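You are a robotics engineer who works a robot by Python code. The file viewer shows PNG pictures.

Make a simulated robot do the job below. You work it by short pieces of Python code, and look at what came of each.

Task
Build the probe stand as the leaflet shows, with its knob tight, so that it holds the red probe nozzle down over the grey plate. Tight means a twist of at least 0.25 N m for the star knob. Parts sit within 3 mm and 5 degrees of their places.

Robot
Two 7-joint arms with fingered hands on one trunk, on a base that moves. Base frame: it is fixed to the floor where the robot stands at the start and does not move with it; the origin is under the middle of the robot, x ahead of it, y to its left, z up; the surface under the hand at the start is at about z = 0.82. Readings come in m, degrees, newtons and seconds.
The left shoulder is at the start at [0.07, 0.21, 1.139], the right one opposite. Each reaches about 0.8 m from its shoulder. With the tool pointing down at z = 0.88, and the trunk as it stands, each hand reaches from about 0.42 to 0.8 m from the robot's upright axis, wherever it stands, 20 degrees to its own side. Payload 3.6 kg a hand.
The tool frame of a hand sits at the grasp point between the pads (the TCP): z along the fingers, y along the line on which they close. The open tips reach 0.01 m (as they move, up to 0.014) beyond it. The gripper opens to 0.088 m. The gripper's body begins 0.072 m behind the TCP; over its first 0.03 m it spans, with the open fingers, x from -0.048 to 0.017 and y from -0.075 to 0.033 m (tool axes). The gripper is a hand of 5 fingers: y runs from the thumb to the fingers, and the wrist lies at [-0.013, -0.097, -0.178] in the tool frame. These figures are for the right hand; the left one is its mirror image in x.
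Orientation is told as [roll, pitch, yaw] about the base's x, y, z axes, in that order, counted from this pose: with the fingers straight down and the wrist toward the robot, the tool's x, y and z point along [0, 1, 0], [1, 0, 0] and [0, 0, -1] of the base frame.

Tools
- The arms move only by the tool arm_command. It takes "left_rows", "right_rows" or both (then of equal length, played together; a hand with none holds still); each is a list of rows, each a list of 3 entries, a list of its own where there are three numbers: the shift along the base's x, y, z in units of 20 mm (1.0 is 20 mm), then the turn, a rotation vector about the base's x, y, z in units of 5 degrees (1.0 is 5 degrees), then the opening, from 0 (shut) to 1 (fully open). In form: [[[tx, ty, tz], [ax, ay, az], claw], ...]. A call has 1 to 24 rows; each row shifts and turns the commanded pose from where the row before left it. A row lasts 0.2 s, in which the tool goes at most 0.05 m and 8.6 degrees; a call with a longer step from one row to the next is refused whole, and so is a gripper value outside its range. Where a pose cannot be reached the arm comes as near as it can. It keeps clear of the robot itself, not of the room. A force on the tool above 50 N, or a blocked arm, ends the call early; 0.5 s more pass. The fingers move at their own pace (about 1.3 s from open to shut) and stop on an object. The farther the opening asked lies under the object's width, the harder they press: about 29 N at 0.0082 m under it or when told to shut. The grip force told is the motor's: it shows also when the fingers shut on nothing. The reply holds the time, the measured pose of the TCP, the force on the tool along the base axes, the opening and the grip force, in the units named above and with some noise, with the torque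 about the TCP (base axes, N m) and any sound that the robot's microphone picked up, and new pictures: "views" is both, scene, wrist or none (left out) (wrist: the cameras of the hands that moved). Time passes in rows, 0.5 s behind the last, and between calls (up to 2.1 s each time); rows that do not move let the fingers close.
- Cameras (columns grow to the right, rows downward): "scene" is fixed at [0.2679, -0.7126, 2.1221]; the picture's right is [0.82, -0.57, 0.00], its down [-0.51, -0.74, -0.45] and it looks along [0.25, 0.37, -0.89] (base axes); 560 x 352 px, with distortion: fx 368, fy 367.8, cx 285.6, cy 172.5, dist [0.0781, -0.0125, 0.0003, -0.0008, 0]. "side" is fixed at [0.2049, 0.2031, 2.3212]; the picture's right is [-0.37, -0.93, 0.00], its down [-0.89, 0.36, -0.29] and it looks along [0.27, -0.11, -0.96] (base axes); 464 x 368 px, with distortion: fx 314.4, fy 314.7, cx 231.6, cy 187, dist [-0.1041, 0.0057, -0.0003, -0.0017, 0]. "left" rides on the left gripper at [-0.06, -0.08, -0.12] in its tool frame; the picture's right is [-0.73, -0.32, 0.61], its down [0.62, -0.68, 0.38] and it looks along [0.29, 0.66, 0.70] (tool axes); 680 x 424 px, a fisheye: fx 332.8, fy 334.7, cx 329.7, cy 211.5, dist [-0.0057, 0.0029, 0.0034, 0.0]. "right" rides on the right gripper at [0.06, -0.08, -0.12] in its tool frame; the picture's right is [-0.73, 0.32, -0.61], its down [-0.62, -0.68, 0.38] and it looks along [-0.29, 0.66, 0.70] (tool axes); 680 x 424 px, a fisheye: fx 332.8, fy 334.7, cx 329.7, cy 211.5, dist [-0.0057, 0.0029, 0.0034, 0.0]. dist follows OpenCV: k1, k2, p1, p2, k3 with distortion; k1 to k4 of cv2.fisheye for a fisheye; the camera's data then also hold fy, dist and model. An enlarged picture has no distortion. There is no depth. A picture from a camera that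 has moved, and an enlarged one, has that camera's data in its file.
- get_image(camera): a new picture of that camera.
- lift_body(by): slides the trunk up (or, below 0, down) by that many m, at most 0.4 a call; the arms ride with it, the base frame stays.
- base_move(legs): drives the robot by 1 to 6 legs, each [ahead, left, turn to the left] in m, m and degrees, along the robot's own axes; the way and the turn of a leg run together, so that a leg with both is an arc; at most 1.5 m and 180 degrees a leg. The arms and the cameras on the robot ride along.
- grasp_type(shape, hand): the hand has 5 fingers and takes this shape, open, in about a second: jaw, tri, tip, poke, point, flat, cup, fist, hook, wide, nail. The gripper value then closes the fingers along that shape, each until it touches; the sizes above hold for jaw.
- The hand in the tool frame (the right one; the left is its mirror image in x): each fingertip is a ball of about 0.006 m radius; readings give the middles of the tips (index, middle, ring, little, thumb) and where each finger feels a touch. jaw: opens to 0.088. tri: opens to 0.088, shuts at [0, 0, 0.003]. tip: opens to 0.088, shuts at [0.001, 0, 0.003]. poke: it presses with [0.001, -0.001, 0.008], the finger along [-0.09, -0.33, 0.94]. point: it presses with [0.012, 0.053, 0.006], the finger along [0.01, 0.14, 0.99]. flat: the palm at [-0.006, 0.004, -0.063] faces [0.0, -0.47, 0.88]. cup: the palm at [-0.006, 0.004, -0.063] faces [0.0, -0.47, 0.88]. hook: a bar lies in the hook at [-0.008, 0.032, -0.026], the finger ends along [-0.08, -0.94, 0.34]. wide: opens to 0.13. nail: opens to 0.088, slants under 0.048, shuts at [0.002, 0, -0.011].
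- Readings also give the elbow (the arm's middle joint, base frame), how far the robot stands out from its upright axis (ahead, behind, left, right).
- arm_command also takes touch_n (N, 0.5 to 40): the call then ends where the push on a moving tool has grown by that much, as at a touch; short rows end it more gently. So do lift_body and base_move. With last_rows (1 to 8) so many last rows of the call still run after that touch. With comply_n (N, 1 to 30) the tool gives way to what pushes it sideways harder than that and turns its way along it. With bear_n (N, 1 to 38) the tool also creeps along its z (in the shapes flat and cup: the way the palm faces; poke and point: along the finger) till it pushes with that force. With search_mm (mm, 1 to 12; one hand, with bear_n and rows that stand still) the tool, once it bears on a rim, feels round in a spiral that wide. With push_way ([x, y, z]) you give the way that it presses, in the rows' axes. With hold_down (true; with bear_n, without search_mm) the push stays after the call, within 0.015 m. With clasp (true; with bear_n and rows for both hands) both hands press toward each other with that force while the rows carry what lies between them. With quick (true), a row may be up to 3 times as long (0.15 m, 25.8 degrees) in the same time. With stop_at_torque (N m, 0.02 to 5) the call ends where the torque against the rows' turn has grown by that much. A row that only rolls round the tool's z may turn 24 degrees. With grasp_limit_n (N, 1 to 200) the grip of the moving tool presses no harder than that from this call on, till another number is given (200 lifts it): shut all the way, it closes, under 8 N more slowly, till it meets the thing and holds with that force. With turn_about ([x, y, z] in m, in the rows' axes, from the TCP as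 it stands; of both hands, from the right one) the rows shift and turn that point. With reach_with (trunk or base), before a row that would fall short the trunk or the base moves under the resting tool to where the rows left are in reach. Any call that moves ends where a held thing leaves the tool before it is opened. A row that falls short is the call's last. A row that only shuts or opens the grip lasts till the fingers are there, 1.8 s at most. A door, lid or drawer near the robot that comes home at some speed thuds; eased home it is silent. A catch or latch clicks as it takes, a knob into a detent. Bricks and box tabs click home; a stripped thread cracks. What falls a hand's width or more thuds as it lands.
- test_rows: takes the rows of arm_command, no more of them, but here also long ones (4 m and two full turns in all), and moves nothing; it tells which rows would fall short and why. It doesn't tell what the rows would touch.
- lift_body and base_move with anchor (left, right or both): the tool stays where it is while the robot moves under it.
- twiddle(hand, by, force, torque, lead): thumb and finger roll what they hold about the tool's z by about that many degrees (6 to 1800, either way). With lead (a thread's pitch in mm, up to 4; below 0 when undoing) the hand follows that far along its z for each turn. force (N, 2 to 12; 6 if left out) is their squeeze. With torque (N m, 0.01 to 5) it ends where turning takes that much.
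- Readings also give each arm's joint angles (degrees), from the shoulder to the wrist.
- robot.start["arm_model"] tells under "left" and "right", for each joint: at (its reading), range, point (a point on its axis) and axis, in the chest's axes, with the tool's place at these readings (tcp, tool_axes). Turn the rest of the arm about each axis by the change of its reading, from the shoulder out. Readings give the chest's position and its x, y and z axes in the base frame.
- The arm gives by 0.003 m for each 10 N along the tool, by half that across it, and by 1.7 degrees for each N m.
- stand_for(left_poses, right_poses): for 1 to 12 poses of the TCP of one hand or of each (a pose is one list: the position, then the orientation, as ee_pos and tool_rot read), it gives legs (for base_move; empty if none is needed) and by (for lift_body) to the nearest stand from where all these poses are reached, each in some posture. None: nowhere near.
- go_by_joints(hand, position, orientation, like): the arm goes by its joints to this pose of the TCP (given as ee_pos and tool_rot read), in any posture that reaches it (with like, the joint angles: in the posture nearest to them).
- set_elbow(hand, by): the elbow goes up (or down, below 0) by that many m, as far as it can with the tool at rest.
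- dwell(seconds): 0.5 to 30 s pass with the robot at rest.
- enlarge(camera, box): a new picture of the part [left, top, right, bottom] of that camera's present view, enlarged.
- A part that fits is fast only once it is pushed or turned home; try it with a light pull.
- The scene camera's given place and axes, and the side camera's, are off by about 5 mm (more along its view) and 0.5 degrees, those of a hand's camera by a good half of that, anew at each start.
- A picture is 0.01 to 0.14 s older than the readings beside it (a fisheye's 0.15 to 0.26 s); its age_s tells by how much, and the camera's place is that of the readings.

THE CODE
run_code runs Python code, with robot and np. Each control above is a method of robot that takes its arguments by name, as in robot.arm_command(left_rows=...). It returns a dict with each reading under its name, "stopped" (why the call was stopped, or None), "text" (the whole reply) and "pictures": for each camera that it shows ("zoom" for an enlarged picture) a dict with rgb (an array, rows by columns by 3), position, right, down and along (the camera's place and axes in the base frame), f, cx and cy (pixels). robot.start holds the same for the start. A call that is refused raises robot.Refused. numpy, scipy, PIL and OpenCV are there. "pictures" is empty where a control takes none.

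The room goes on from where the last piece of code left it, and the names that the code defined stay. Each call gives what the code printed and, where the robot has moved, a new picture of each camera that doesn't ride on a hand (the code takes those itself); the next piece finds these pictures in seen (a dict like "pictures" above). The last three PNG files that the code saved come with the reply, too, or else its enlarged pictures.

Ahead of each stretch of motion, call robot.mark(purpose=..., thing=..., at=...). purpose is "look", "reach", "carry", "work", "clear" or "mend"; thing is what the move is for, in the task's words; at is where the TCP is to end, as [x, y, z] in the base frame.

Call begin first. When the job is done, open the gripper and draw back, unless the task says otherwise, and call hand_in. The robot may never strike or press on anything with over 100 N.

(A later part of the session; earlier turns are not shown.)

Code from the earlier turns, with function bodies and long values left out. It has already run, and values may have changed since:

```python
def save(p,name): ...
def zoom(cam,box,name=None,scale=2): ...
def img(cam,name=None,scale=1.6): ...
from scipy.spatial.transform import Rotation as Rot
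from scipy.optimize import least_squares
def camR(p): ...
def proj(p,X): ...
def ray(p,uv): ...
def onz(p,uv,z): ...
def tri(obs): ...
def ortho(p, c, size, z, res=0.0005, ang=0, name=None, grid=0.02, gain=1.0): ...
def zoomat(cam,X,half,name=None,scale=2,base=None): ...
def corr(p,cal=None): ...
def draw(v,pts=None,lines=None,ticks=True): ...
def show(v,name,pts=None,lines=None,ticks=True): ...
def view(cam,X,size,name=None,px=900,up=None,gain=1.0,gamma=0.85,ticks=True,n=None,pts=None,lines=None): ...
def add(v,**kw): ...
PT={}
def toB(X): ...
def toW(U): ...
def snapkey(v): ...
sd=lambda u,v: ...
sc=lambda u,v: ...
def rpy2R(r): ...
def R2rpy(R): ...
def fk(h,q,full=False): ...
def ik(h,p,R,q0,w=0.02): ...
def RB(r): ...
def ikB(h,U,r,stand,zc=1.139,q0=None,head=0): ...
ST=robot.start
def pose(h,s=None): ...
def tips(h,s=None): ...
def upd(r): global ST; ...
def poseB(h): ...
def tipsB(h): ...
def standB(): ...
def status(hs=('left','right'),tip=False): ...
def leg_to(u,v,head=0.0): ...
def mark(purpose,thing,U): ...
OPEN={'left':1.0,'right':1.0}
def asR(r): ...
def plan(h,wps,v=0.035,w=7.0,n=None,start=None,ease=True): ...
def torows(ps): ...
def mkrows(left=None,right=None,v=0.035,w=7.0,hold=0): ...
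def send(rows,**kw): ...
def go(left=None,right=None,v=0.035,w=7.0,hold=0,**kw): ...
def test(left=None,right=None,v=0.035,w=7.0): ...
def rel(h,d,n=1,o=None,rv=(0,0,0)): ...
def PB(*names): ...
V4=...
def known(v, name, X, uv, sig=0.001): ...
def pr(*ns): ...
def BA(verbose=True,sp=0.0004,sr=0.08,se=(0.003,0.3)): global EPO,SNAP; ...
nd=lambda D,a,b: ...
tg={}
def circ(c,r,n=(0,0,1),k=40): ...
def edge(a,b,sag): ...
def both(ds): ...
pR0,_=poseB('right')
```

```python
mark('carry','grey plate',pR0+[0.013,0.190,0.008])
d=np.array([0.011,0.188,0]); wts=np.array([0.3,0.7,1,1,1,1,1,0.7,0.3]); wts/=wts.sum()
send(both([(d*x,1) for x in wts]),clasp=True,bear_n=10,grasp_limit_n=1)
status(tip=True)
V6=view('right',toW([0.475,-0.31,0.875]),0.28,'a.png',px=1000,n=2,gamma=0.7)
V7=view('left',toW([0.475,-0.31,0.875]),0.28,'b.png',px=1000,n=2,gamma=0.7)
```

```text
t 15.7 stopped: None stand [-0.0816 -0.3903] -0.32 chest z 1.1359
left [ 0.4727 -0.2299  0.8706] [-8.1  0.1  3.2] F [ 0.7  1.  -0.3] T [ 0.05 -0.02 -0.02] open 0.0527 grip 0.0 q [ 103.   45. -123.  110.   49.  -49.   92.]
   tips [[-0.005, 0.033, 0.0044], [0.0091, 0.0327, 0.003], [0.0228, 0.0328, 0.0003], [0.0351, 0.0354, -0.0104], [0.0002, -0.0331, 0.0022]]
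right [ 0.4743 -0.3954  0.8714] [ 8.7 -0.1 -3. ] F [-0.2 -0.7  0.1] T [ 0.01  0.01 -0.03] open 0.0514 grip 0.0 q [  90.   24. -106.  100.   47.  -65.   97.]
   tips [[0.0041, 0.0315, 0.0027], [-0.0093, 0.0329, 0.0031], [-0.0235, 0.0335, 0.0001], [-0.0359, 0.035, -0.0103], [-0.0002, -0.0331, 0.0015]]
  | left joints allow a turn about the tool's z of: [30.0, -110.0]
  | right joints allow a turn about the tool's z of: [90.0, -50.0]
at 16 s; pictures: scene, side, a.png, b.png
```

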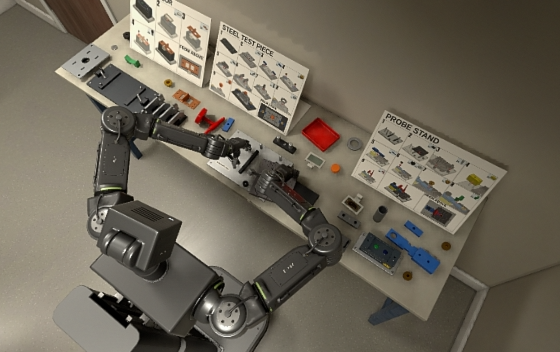

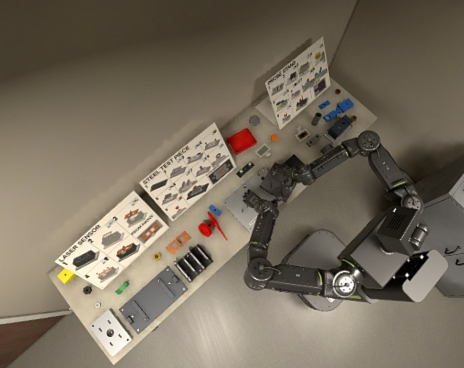

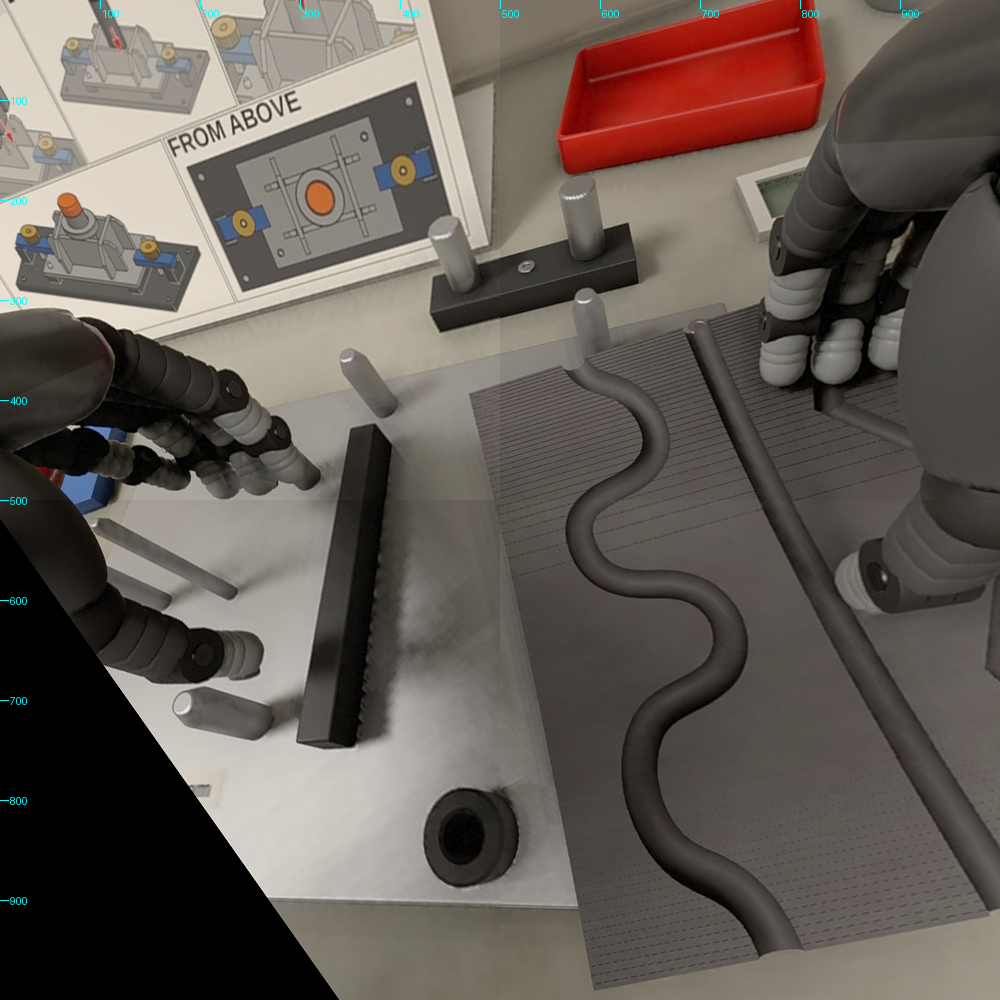

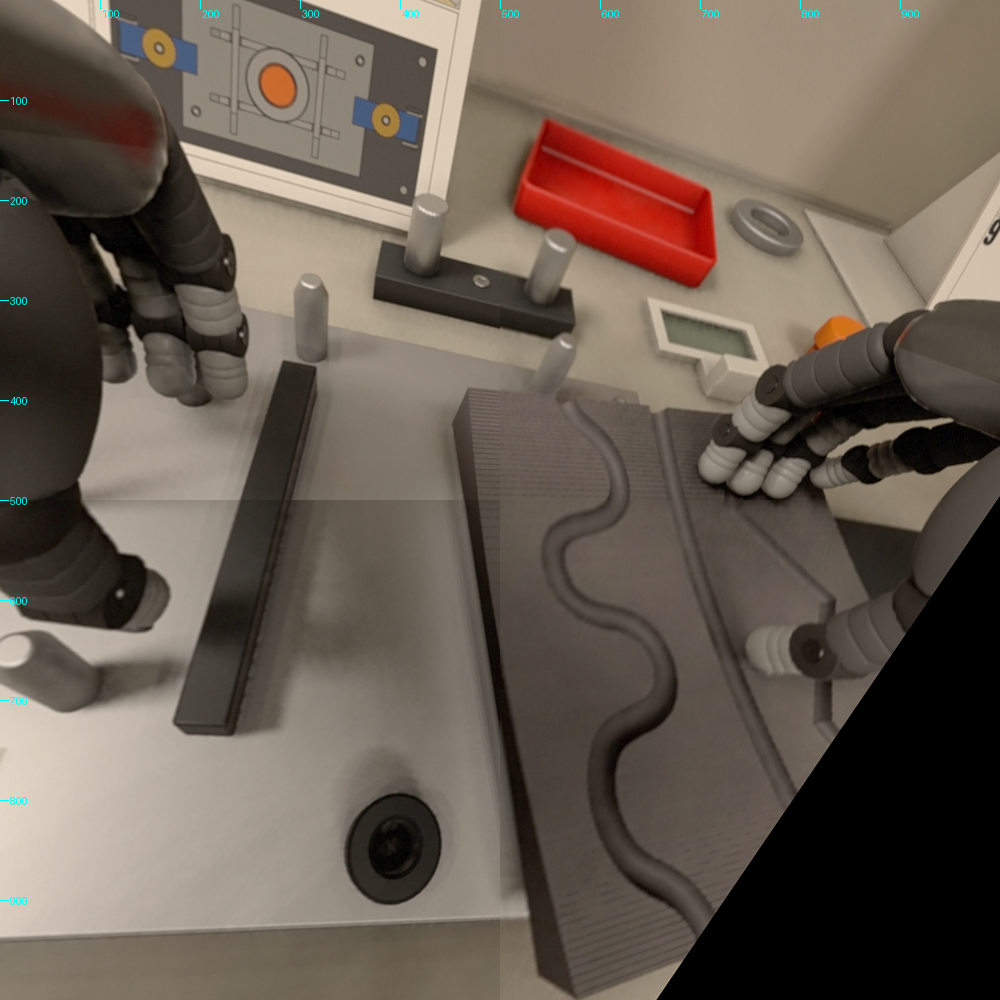

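```python
print(ST['text'])
V8=view('scene',toW([0.46,-0.38,0.85]),0.36,'a.png',px=1100,gamma=0.7)
V9=view('side',toW([0.46,-0.38,0.85]),0.36,'b.png',px=1100,gamma=0.7)
img('right','c.png')
for p,c in ((V6,'right'),(V7,'left')): p['ep']=1
print(toB(tri([(corr(V6),(470,394)),(corr(V7),(469,389))])[0]),toB(tri([(corr(V6),(595,990)),(corr(V7),(579,998))])[0]))
```

```text
clock: 15.7
left_ee_pos: [0.5236, -0.046, 0.8706]
left_tool_rot: [-8.1, 0.1, 24.1]
left_force: [0.3, 1.2, -0.3]
left_torque: [0.05, 0.0, -0.02]
left_opening: 0.0527
left_grasp_force: 0.0
left_shape: jaw
left_fingertips: [[-0.005, 0.033, 0.0044], [0.0091, 0.0327, 0.003], [0.0228, 0.0328, 0.0003], [0.0351, 0.0354, -0.0104], [0.0002, -0.0331, 0.0022]]
left_joint angles: [103.0, 45.2, -123.2, 109.9, 49.2, -48.7, 91.7]
left_elbow: [0.2014, 0.1001, 1.1746]
right_ee_pos: [0.5842, -0.2, 0.8714]
right_tool_rot: [8.7, -0.1, 17.9]
right_force: [0.1, -0.7, 0.1]
right_torque: [0.01, 0.01, -0.03]
right_opening: 0.0514
right_grasp_force: 0.0
right_shape: jaw
right_fingertips: [[0.0041, 0.0315, 0.0027], [-0.0093, 0.0329, 0.0031], [-0.0235, 0.0335, 0.0001], [-0.0359, 0.035, -0.0103], [-0.0002, -0.0331, 0.0015]]
right_joint angles: [89.5, 23.6, -105.5, 100.5, 47.2, -64.9, 97.3]
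right_elbow: [0.5138, -0.5502, 1.1247]
left joints allow a turn about the tool's z of: [30.0, -110.0]
right joints allow a turn about the tool's z of: [90.0, -50.0]
trunk travel left (down, up): [-0.675, 0.265]
robot x, y, heading: [0.0631, -0.3937, 20.6]
stands out: [0.612, 0.267, 0.487, 0.372]
chest position: [0.0663, -0.3891, 1.1359]
chest axes: [[0.9356, 0.3531, -0.0033], [-0.3531, 0.9356, -0.0007], [0.0029, 0.0018, 1.0]]
[ 0.516  -0.3003  0.8748] [ 0.3699 -0.3261  0.8705]
at 16 s; pictures: a.png, b.png, c.png
```

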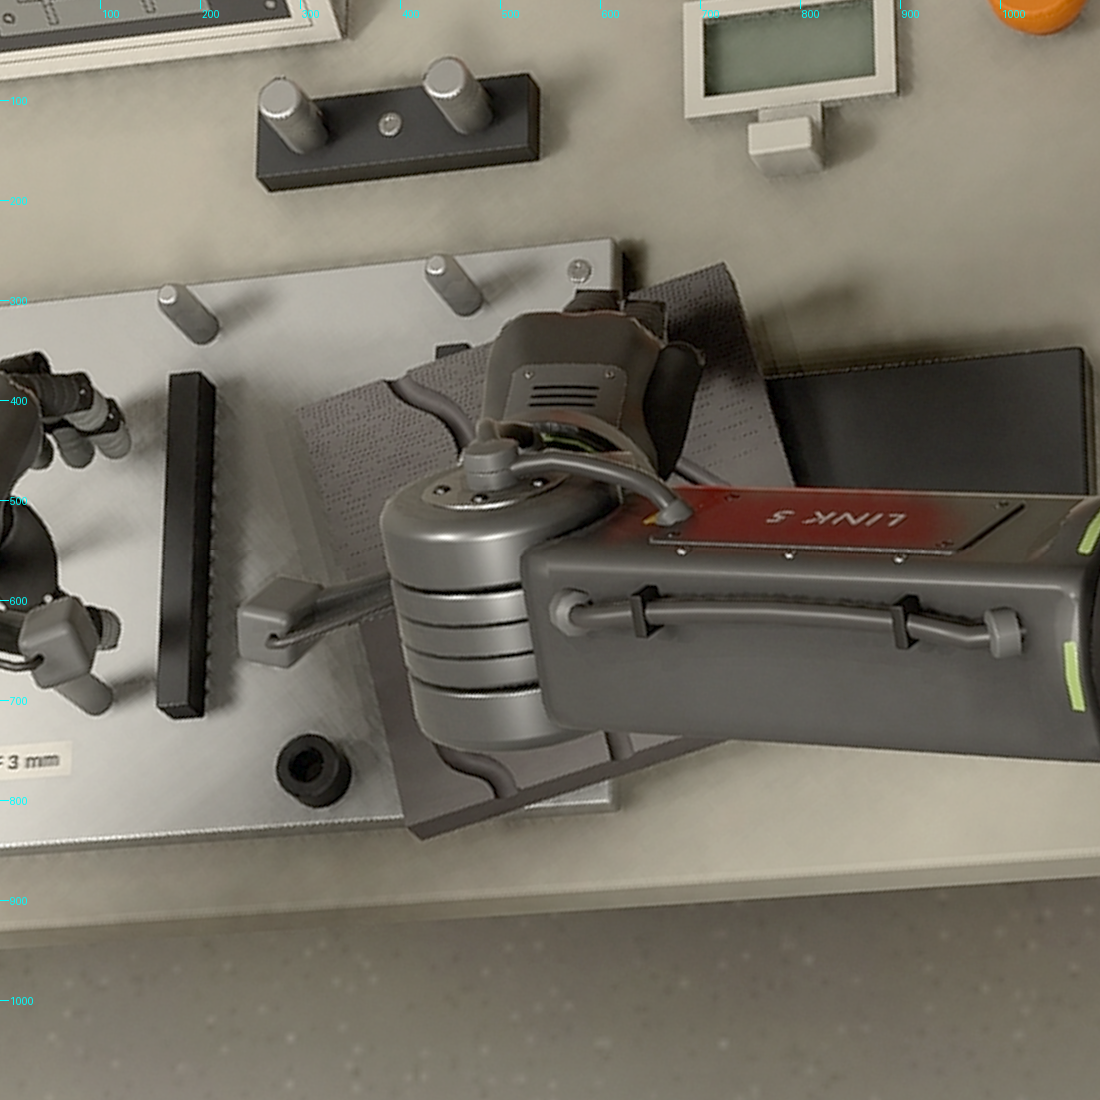

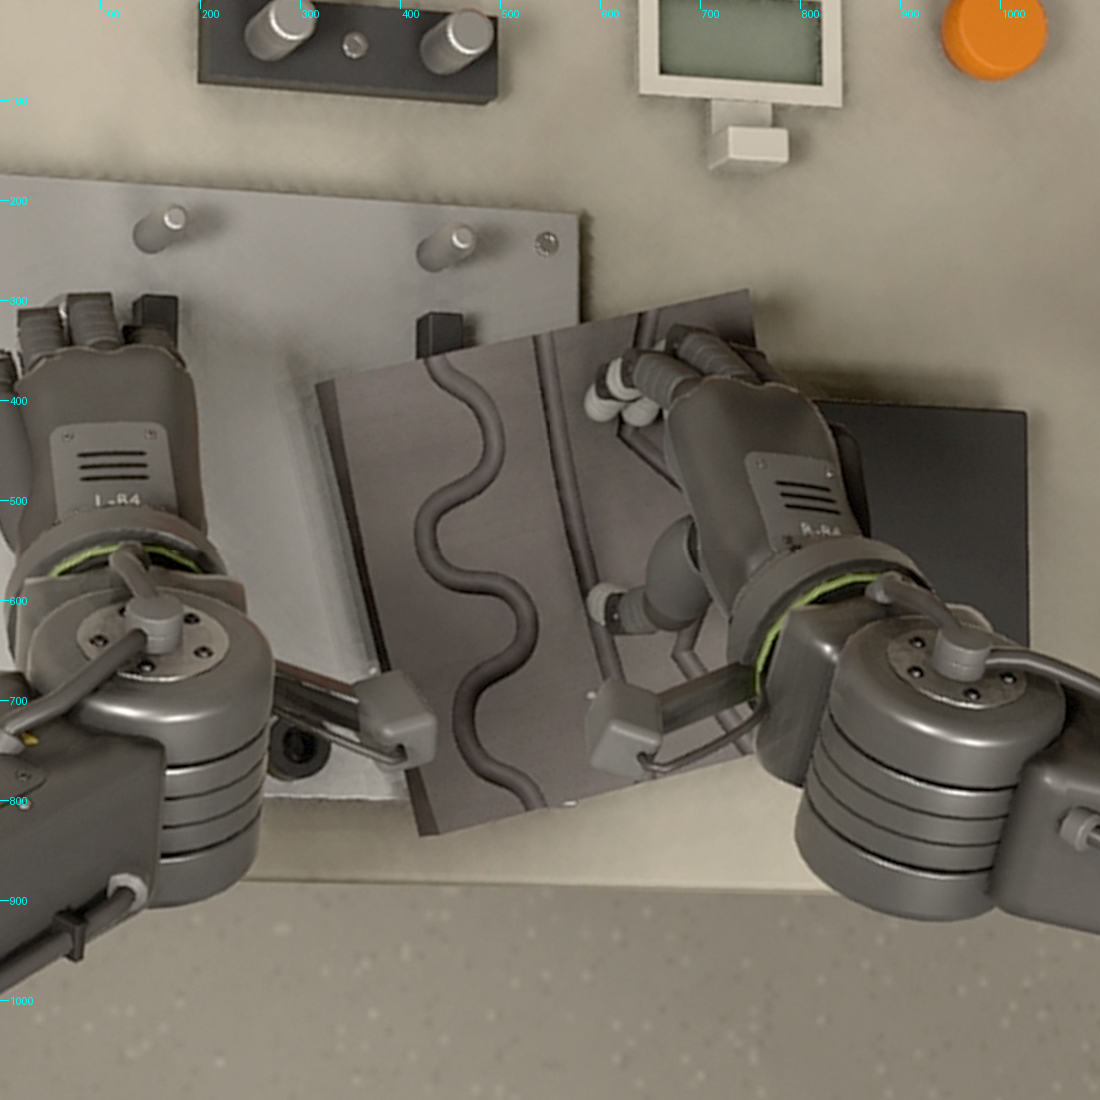

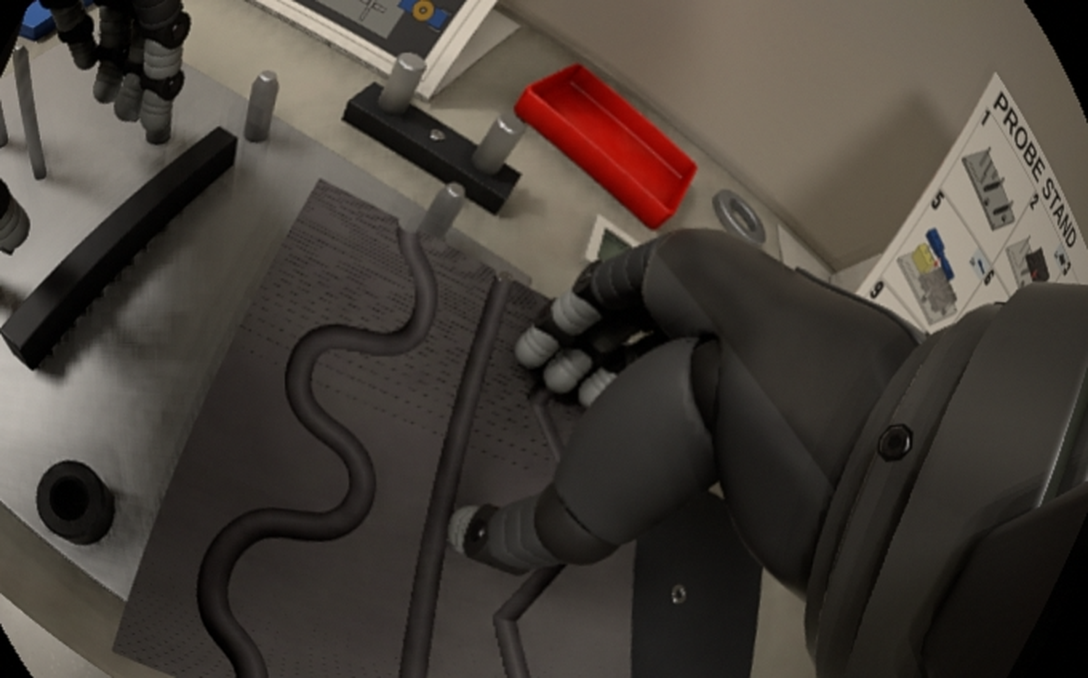

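```python
upd(robot.dwell(seconds=0.5)); status()
V8=view('scene',toW([0.46,-0.38,0.85]),0.36,'a.png',px=1100,gamma=0.7)
V9=view('side',toW([0.46,-0.38,0.85]),0.36,'b.png',px=1100,gamma=0.7)
V7=view('left',toW([0.475,-0.31,0.875]),0.28,'c.png',px=1000,n=2,gamma=0.7)
V6=view('right',toW([0.475,-0.31,0.875]),0.28,None,px=1000,n=2,gamma=0.7)
```

```text
t 16.2 stopped: None stand [-0.0816 -0.3903] -0.32 chest z 1.1359
left [ 0.4725 -0.2301  0.8709] [-8.1  0.1  3.2] F [-0.8 -0.  -0.8] T [-0.03 -0.01 -0.01] open 0.0527 grip 0.0 q [ 103.   45. -123.  110.   49.  -49.   92.]
right [ 0.4743 -0.3953  0.8715] [ 8.9 -0.1 -3. ] F [ 0.6  0.1 -0.4] T [-0.02 -0.   -0.03] open 0.0513 grip 0.0 q [  90.   24. -106.  101.   47.  -65.   97.]
at 16 s; pictures: scene, side, a.png, b.png, c.png
```

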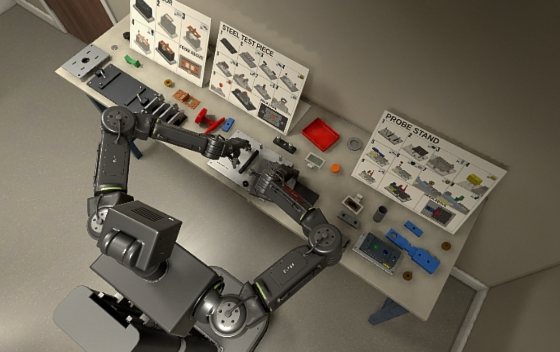

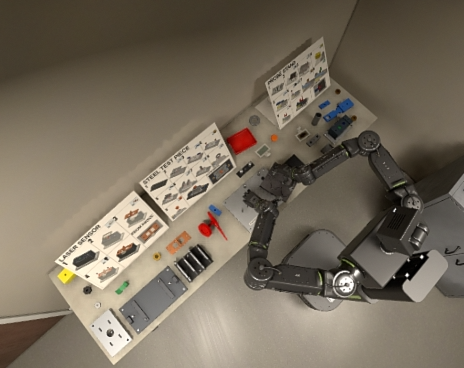

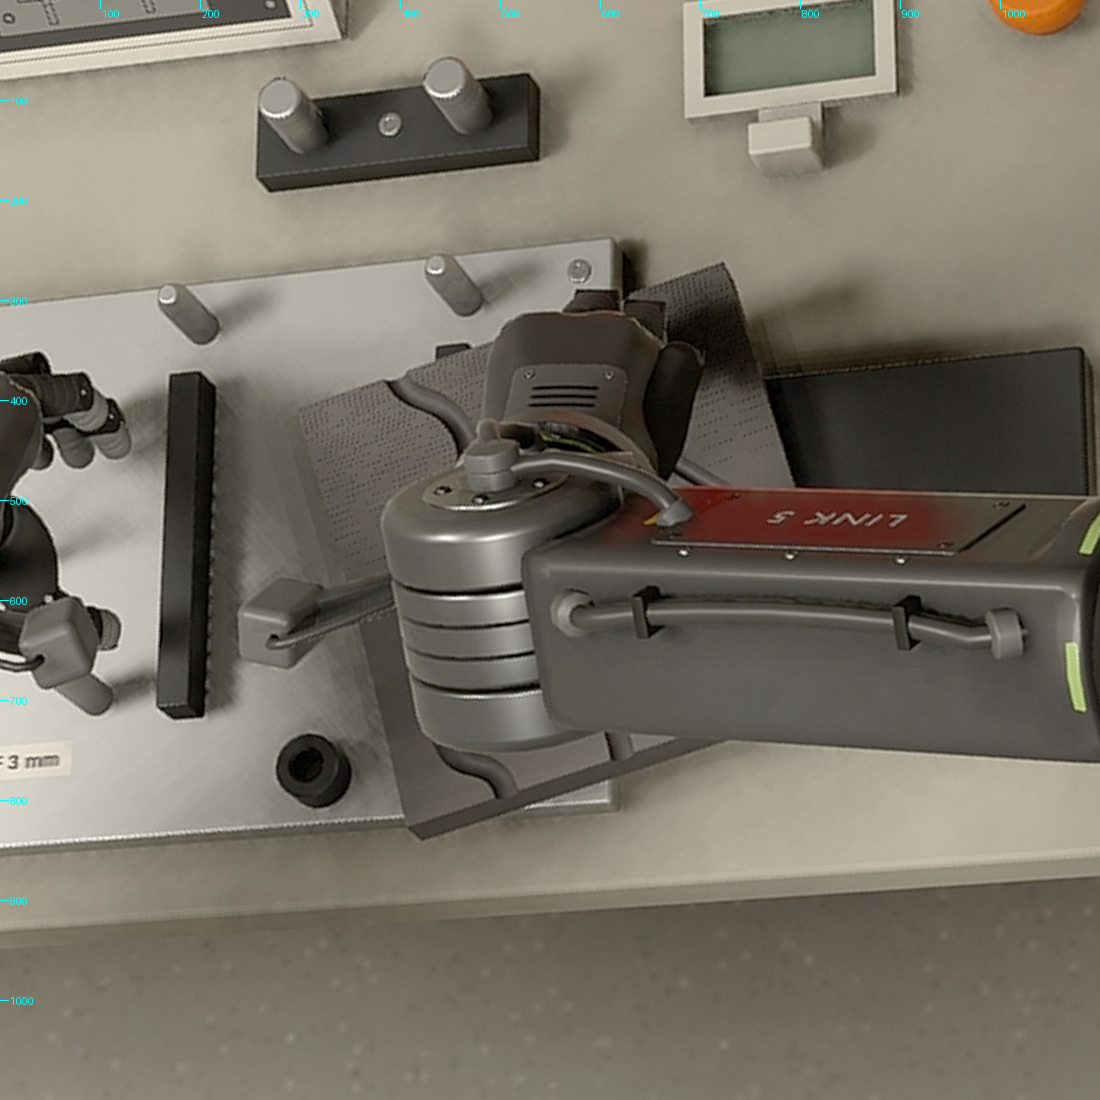

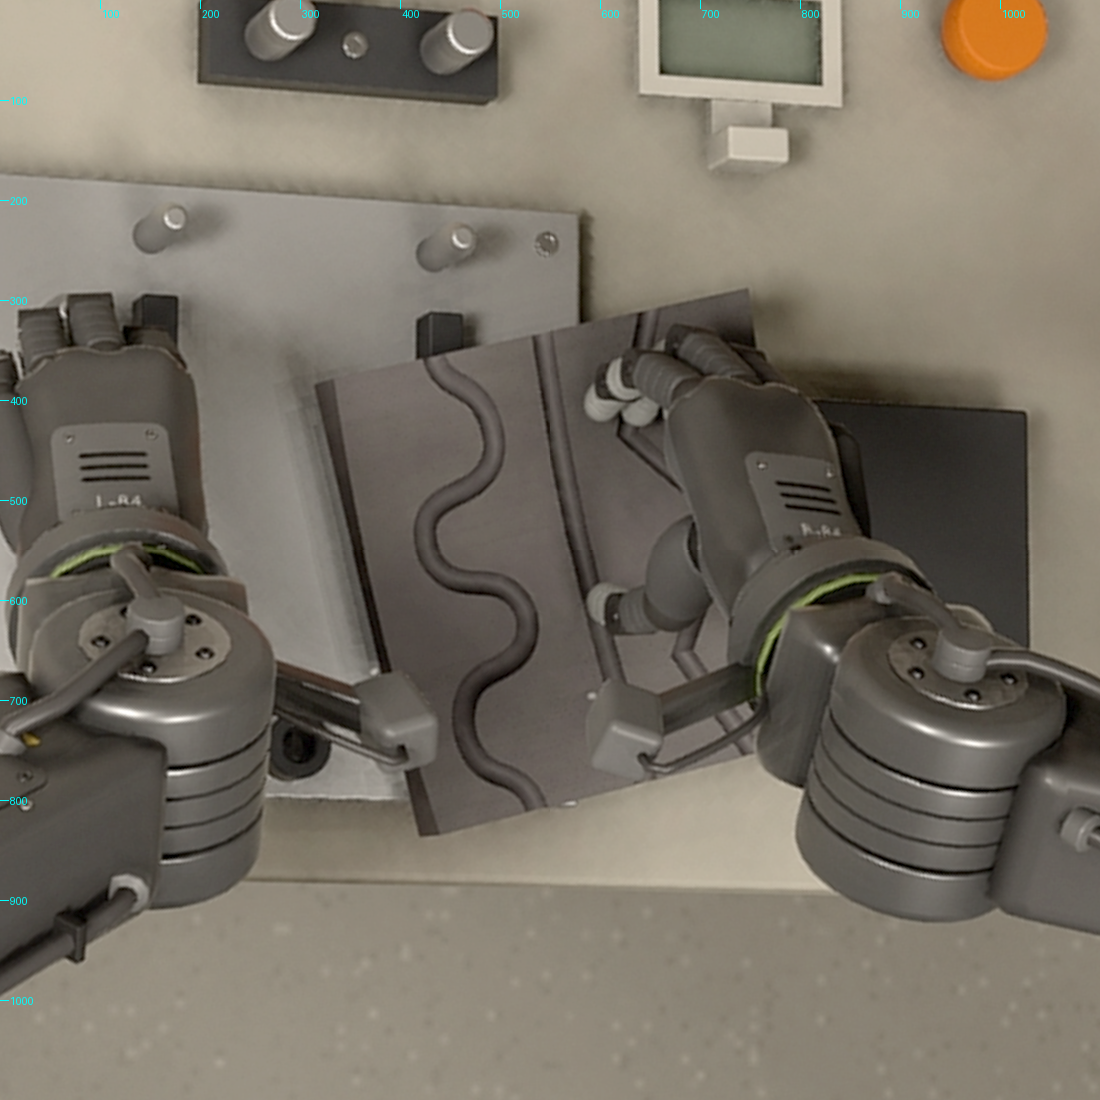

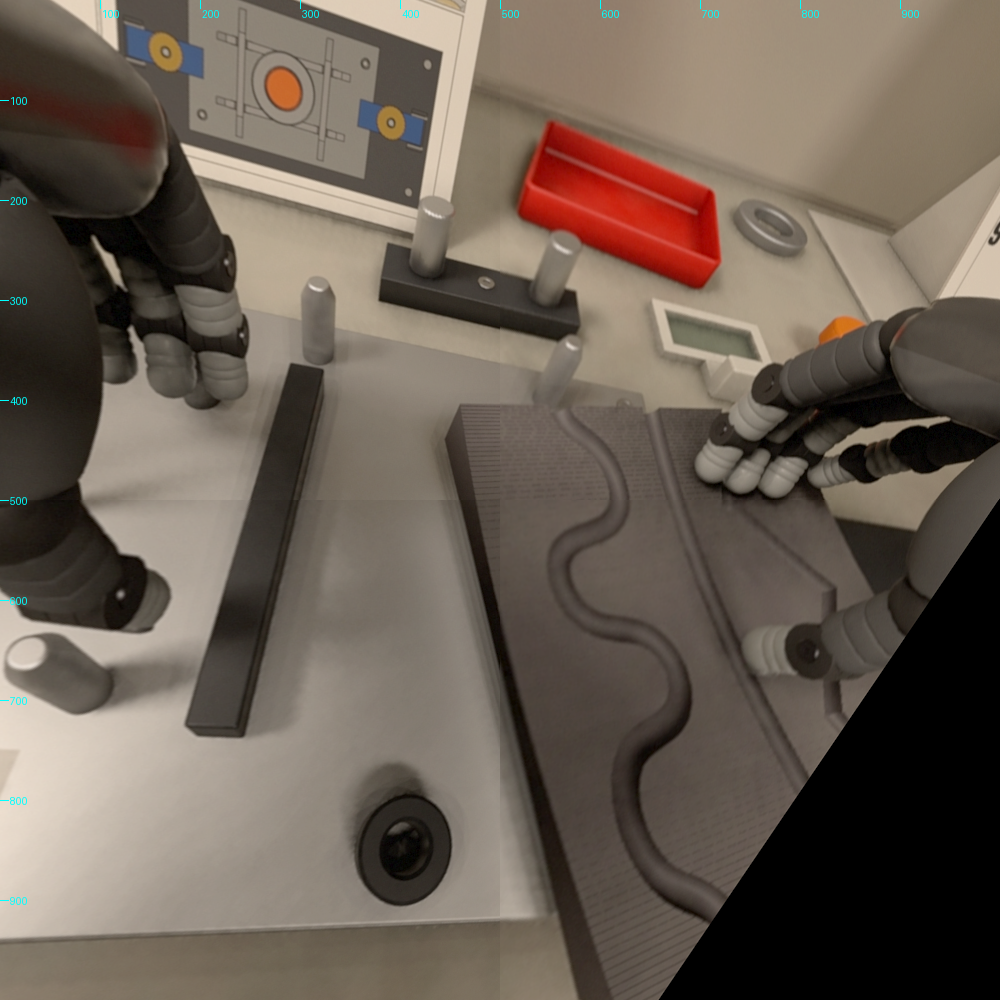

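```python
def fitpose(obs,p0,r0,sig=None):
    # obs: (view, model point, uv); returns pose in bench axes
    def f(x):
        R=Rot.from_euler('xyz',x[3:],degrees=True).as_matrix(); r=[]
        for v,m,uv in obs:
            X=toW(x[:3]+R@np.array(m)); q=corr(v); dist=np.linalg.norm(X-q['position'])
            r.append((proj(q,X)[0]-uv)*dist/v['f']/(0.0003+0.0005*dist))
        if sig is not None: r.append((x-np.r_[p0,r0])/sig)
        return np.concatenate(r)
    s=least_squares(f,np.r_[p0,r0],x_scale=[.001]*3+[1]*3); print('pose',s.x[:3],s.x[3:].round(2),'res',np.abs(s.fun).max().round(1)); return s.x
show(V6,'a.png')
h=0.075;T=0.0185
FLt,NLt,FRt,NRt,FLb,NLb=(h,h,T),(-h,h,T),(h,-h,T),(-h,-h,T),(h,h,0),(-h,h,0)
x=fitpose([(V7,FLt,(460,405)),(V7,FLb,(445,441)),(V8,FLt,(297,410)),(V9,FLt,(334,379)),(V8,NLt,(410,826)),(V9,NLt,(439,833)),(V8,FRt,(724,262)),(V9,FRt,(749,289)),(V9,FLb,(315,384)),(V8,NLb,(422,839)),(V9,NLb,(420,835))],[0.45,-0.38,0.85],[3,0,10])
Rp=Rot.from_euler('xyz',x[3:],degrees=True).as_matrix()
for m in (FLb,NLb,(h,-h,0),(-h,-h,0)): print(x[:3]+Rp@m)
print('rest',toB(tri([(corr(V8),(1081,347)),(corr(V9),(1027,411))])[0]))
print('chk P1',toB(tri([(corr(V8),(168,294)),(corr(V9),(175,216))])[0]),toB(onz(corr(V7),(318,283),PT['P1'][2])),toB(onz(corr(V7),(27,651),PT['P1'][2])),toB(onz(corr(V7),(406,850),0.847)))
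```

```text
pose [ 0.4575 -0.3892  0.8469] [ 2.66 -2.33 15.07] res 1.3
[ 0.5103 -0.2974  0.8534]
[ 0.3655 -0.3364  0.8474]
[ 0.5495 -0.442   0.8465]
[ 0.4048 -0.481   0.8404]
rest [ 0.516  -0.5557  0.84  ]
chk P1 [ 0.5598 -0.2487  0.8653] [ 0.5601 -0.2468  0.8656] [ 0.4278 -0.2122  0.8656] [ 0.3928 -0.2947  0.847 ]
at 16 s; pictures: a.png
```

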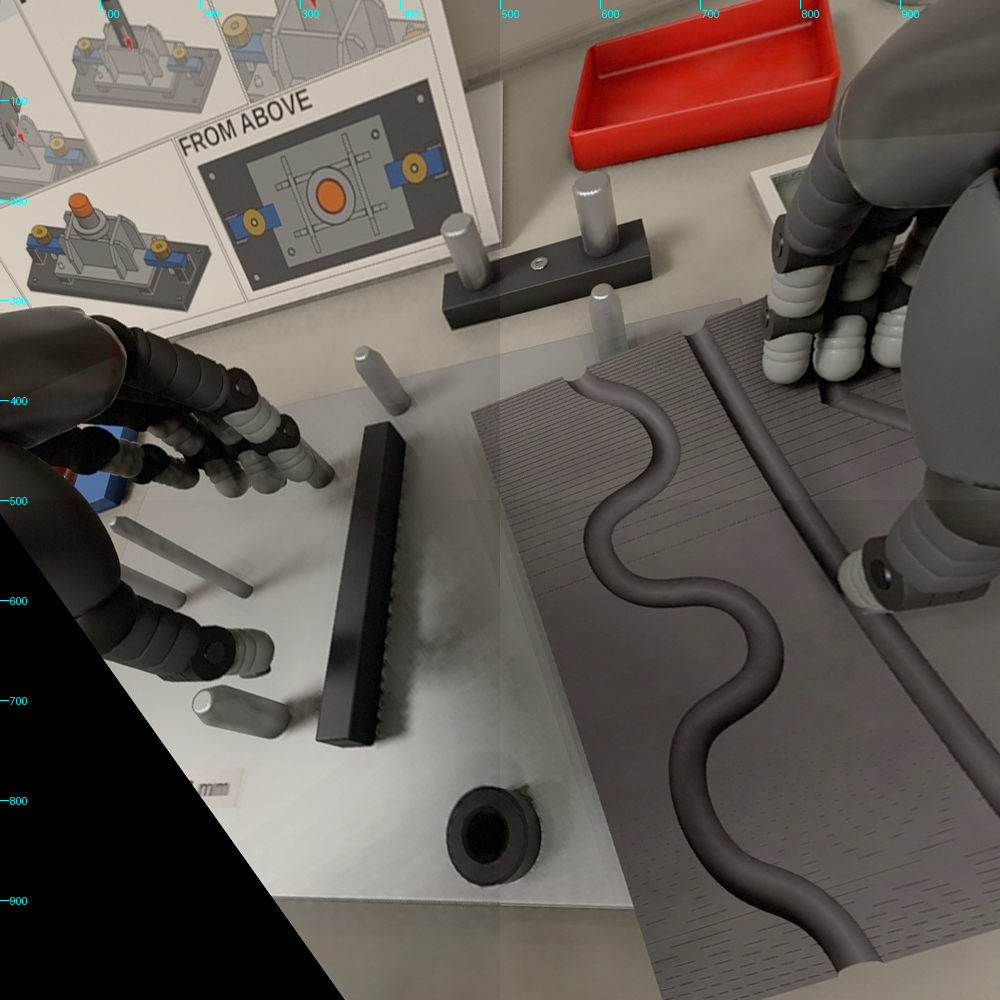

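```python
xp=x.copy()
TIP={'right':np.array([[0.005,0.035,0.0033],[0,-0.0355,0.003]]),'left':np.array([[-0.005,0.035,0.0033],[0,-0.0355,0.003]])}
tg={};RR={}
for hh,sg,o,zz,du in (('left',1,[-8,0,3],0.0052,-0.001),('right',-1,[5.5,0,-3],0.006,0)):
    RR[hh]=Rp@rpy2R(o); t=TIP[hh]@RR[hh].T
    tg[hh]=xp[:3]+Rp@[du,sg*(0.075+0.006+0.004),zz]-t.mean(0); print(hh,tg[hh],R2rpy(RR[hh]),t+tg[hh])
pL,_=poseB('left'); pR,_=poseB('right')
L=[(pL+[0,-0.015,0.014],None,0.66),(tg['left']+[0.001,0.012,0.022],RR['left'],None),(tg['left']+[0,0.001,0.008],None,None,0.012),(tg['left'],None,None,0.008)]
R_=[(pR+[0,-0.008,0.014],None,0.66),(tg['right']+[0,-0.002,0.028],RR['right'],None),(tg['right']+[0,-0.001,0.008],None,None,0.012),(tg['right'],None,None,0.008)]
test(L,R_,v=0.02,w=5)
mark('mend','grey plate',tg['right'])
go(L,R_,v=0.02,w=5,hold=2,grasp_limit_n=200); status(); print(tipsB('left'),tipsB('right'))
def plate_lines(x):
    R=Rot.from_euler('xyz',x[3:],degrees=True).as_matrix(); t=np.linspace(-1,1,21)
    return [toW(x[:3]+np.c_[0.075*t,s*0.075+0*t,0.0095+0.009*t*t]@R.T) for s in (1,-1)]
for cam,hh,nm in (('right','left','a.png'),('left','right','b.png')):
    v=view(cam,toW(tg[hh]+[0.01,0,0]),0.12,None,n=2,gamma=0.6,up=[0,0,1])
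    show(v,nm,lines=plate_lines(xp)+[circ(t,0.006,t-v['position']) for t in tips(hh)])
```

```text
left [ 0.4334 -0.3051  0.8589] [-5.4668 -2.4619 18.0742] [[ 0.4684 -0.2992  0.8576]
 [ 0.3999 -0.3163  0.8544]]
right [ 0.4803 -0.4743  0.8517] [ 8.2765 -2.1837 12.0757] [[ 0.5135 -0.4616  0.8505]
 [ 0.4457 -0.4813  0.8474]]
9 rows: every row is in reach
left fingertips at the last pose, as now bent (base frame): [[0.544, -0.115, 0.857], [0.534, -0.105, 0.857], [0.526, -0.093, 0.858], [0.518, -0.081, 0.867], [0.489, -0.152, 0.856]]
right fingertips at the last pose, as now bent (base frame): [[0.641, -0.251, 0.85], [0.65, -0.262, 0.848], [0.657, -0.274, 0.849], [0.666, -0.285, 0.857], [0.589, -0.291, 0.848]]
t 19.0 stopped: None stand [-0.0816 -0.3903] -0.32 chest z 1.138
left [ 0.4332 -0.3053  0.8598] [-5.5 -2.6 18.1] F [-0.1  0.   0. ] T [ 0.01 -0.01  0.02] open 0.057 grip 0.1 q [  98.   29. -120.  115.   44.  -74.  120.]
right [ 0.4786 -0.4731  0.8499] [ 8.4 -2.1 12. ] F [ 0.3 -0.1 -0.5] T [ 0.02 -0.02  0.02] open 0.0555 grip 0.0 q [  89.   39. -110.  104.   46.  -46.   77.]
  | left joints allow a turn about the tool's z of: [70.0, -100.0]
  | right joints allow a turn about the tool's z of: [120.0, -30.0]
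[[ 0.4685 -0.299   0.8588]
 [ 0.4646 -0.2858  0.8573]
 [ 0.4597 -0.2734  0.859 ]
 [ 0.4554 -0.2603  0.8684]
 [ 0.3995 -0.3162  0.8565]] [[ 0.5105 -0.4612  0.8492]
 [ 0.5157 -0.4738  0.8462]
 [ 0.5173 -0.4877  0.8479]
 [ 0.5189 -0.5012  0.8562]
 [ 0.4441 -0.4802  0.8462]]
at 19 s; pictures: scene, side, a.png, b.png
```

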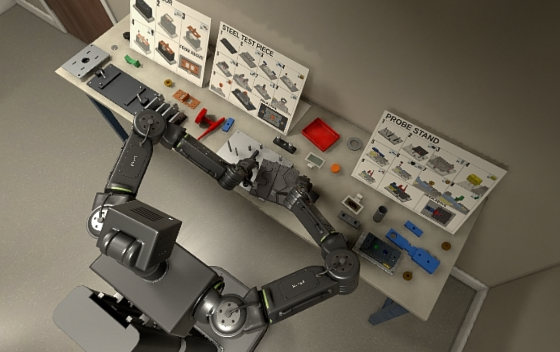

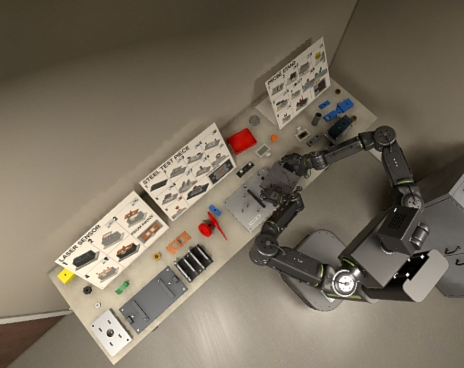

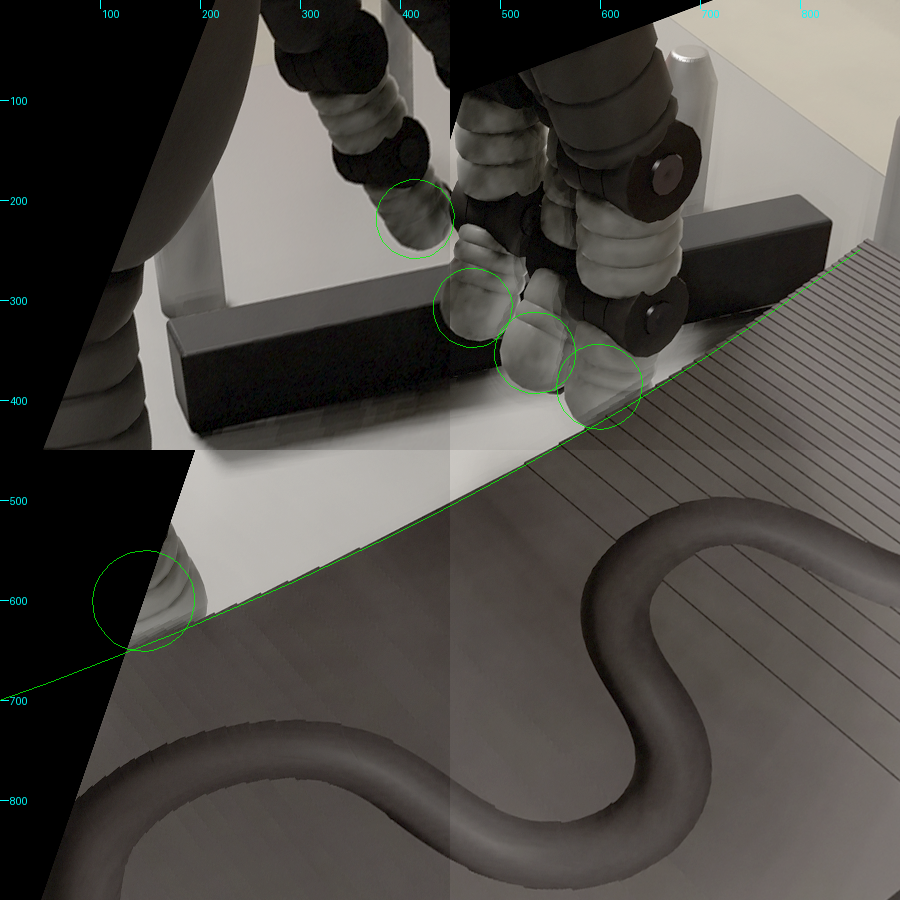

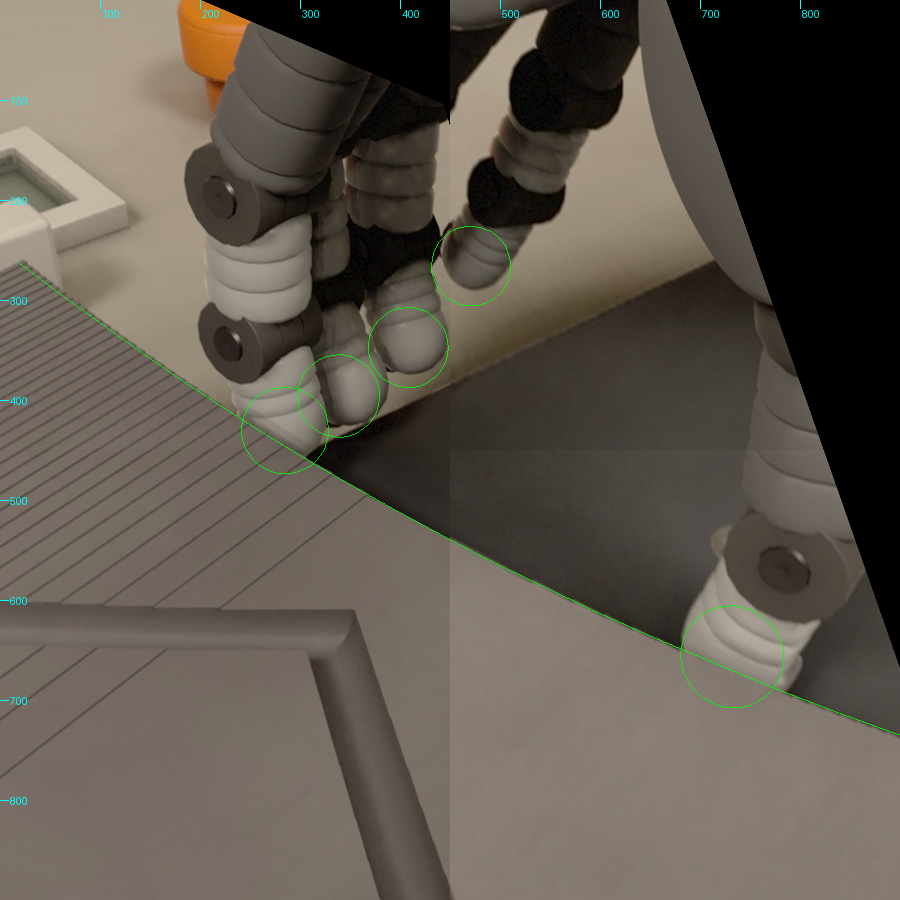

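```python
mark('mend','grey plate',tg['right']+[0.001,0.005,0])
send(dict(left_rows=rel('left',[0,0,-0.002],1)+rel('left',[0,0,0],7),right_rows=rel('right',[0,0,0],8)),clasp=True,bear_n=15)
status(tip=True); print(tipsB('left')[[0,4]],tipsB('right')[[0,4]])
```

```text
t 21.3 stopped: None stand [-0.0816 -0.3903] -0.32 chest z 1.138
left [ 0.4369 -0.317   0.8564] [-5.3 -2.5 18.5] F [-2.4 11.4  1.2] T [ 0.05 -0.06  0.22] open 0.0527 grip 1.0 q [  97.   27. -119.  113.   44.  -75.  121.]
   tips [[-0.0019, 0.0335, 0.0029], [0.009, 0.0334, 0.0028], [0.0223, 0.035, 0.0003], [0.0352, 0.0358, -0.01], [0.0043, -0.0324, 0.002]]
right [ 0.4781 -0.466   0.8508] [ 8.1 -2.1 11.2] F [  3.  -12.6   0.9] T [-0.   -0.01 -0.23] open 0.0526 grip 1.7 q [  88.   37. -109.  104.   45.  -48.   79.]
   tips [[0.001, 0.0345, 0.0027], [-0.0095, 0.0337, 0.0031], [-0.0226, 0.0347, 0.0], [-0.0346, 0.0362, -0.0101], [-0.0042, -0.0301, 0.0014]]
  | left_touch: [[-0.005, 0.0363, 0.002], -, -, -, [-0.0014, -0.0338, 0.0002]]
  | right_touch: [[0.0047, 0.0348, 0.001], -, -, -, [-0.0004, -0.0307, 0.0004]]
  | left joints allow a turn about the tool's z of: [70.0, -100.0]
  | right joints allow a turn about the tool's z of: [120.0, -30.0]
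[[ 0.4694 -0.3084  0.8552]
 [ 0.405  -0.3233  0.8526]] [[ 0.5118 -0.458   0.8495]
 [ 0.4494 -0.4757  0.8477]]
at 21 s; pictures: scene, side
```

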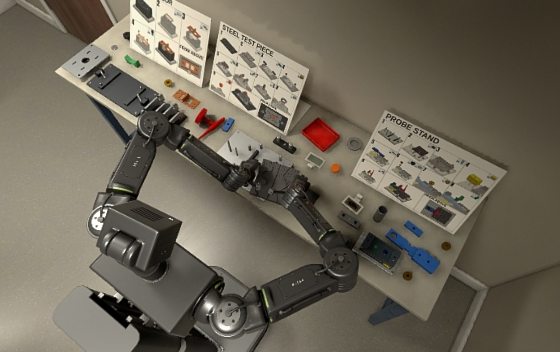

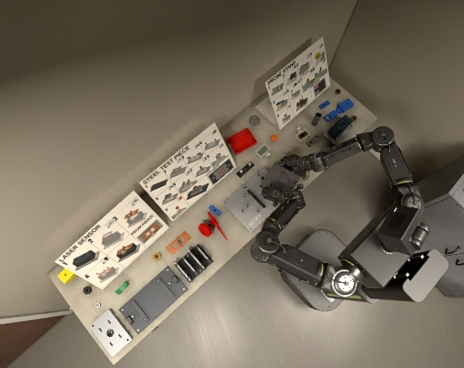

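```python
def rigid(poses):
    # poses: list of (centre,R) of the clasped thing, first = now
    rows={}
    for hh in ('left','right'):
        p,R=poseB(hh); c0,R0_=poses[0]; off=R0_.T@(p-c0); Rr=R0_.T@R
        rows[hh+'_rows']=torows([(c+Rk@off,Rk@Rr,OPEN[hh]) for c,Rk in poses])
    return rows
E=lambda r:Rot.from_euler('xyz',r,degrees=True).as_matrix()
c0=np.array([0.4585,-0.3912,0.8469]); r0=np.array([2.66,-2.33,14.6]); ps=[(c0,E(r0))]
for s in (0.25,0.6,0.9,1): ps.append((c0+[0,0,0.0066*s],E([r0[0]*(1-s),r0[1]*(1-s),r0[2]])))
c1=ps[-1][0]; c2=np.array([0.474,-0.312,0.8535]); w=np.r_[0.3,0.7,np.ones(13),0.7,0.3]; 
for s in np.cumsum(w)/w.sum(): ps.append((c1+s*(c2-c1),E([0,0,r0[2]*(1-s)])))
ps+=[ps[-1]]*2
mark('carry','grey plate',[0.474,-0.395,0.857])
send(rigid(ps)); status(tip=True); print(tipsB('left')[[0,4]],tipsB('right')[[0,4]])
V6=view('right',toW([0.475,-0.31,0.865]),0.28,'a.png',px=1000,n=2,gamma=0.7)
V7=view('left',toW([0.475,-0.31,0.865]),0.28,'b.png',px=1000,n=2,gamma=0.7)
```

```text
t 26.0 stopped: None stand [-0.0816 -0.3903] -0.32 chest z 1.1474
left [ 0.4731 -0.2329  0.859 ] [-7.7  0.1  4.3] F [ 0.1 12.2 -1.1] T [ 0.02 -0.01  0.17] open 0.057 grip 0.1 q [  99.   44. -123.  108.   45.  -49.   95.]
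   tips [[-0.002, 0.0349, 0.0045], [0.0082, 0.034, 0.0031], [0.0223, 0.035, 0.0003], [0.0352, 0.0358, -0.01], [0.0039, -0.0334, 0.0022]]
right [ 0.473  -0.3875  0.8605] [ 5.4  0.2 -3.2] F [  0.8 -11.8  -1.1] T [-0.01 -0.03 -0.28] open 0.0552 grip 0.5 q [  86.   20. -105.   97.   45.  -68.   96.]
   tips [[0.001, 0.0345, 0.0027], [-0.0103, 0.035, 0.002], [-0.0226, 0.0347, 0.0], [-0.0363, 0.0353, -0.0095], [-0.0035, -0.0318, 0.0022]]
  | left_touch: [[-0.0048, 0.0368, 0.0032], -, -, -, [0.0001, -0.0347, -0.0012]]
  | right_touch: [[0.0043, 0.0356, 0.0004], -, -, -, [0.0014, -0.0334, 0.0008]]
  | left joints allow a turn about the tool's z of: [40.0, -110.0]
  | right joints allow a turn about the tool's z of: [80.0, -50.0]
[[ 0.5081 -0.2329  0.8547]
 [ 0.4396 -0.2318  0.8564]] [[ 0.5075 -0.3882  0.8578]
 [ 0.4411 -0.389   0.8581]]
at 26 s; pictures: scene, side, a.png, b.png
```

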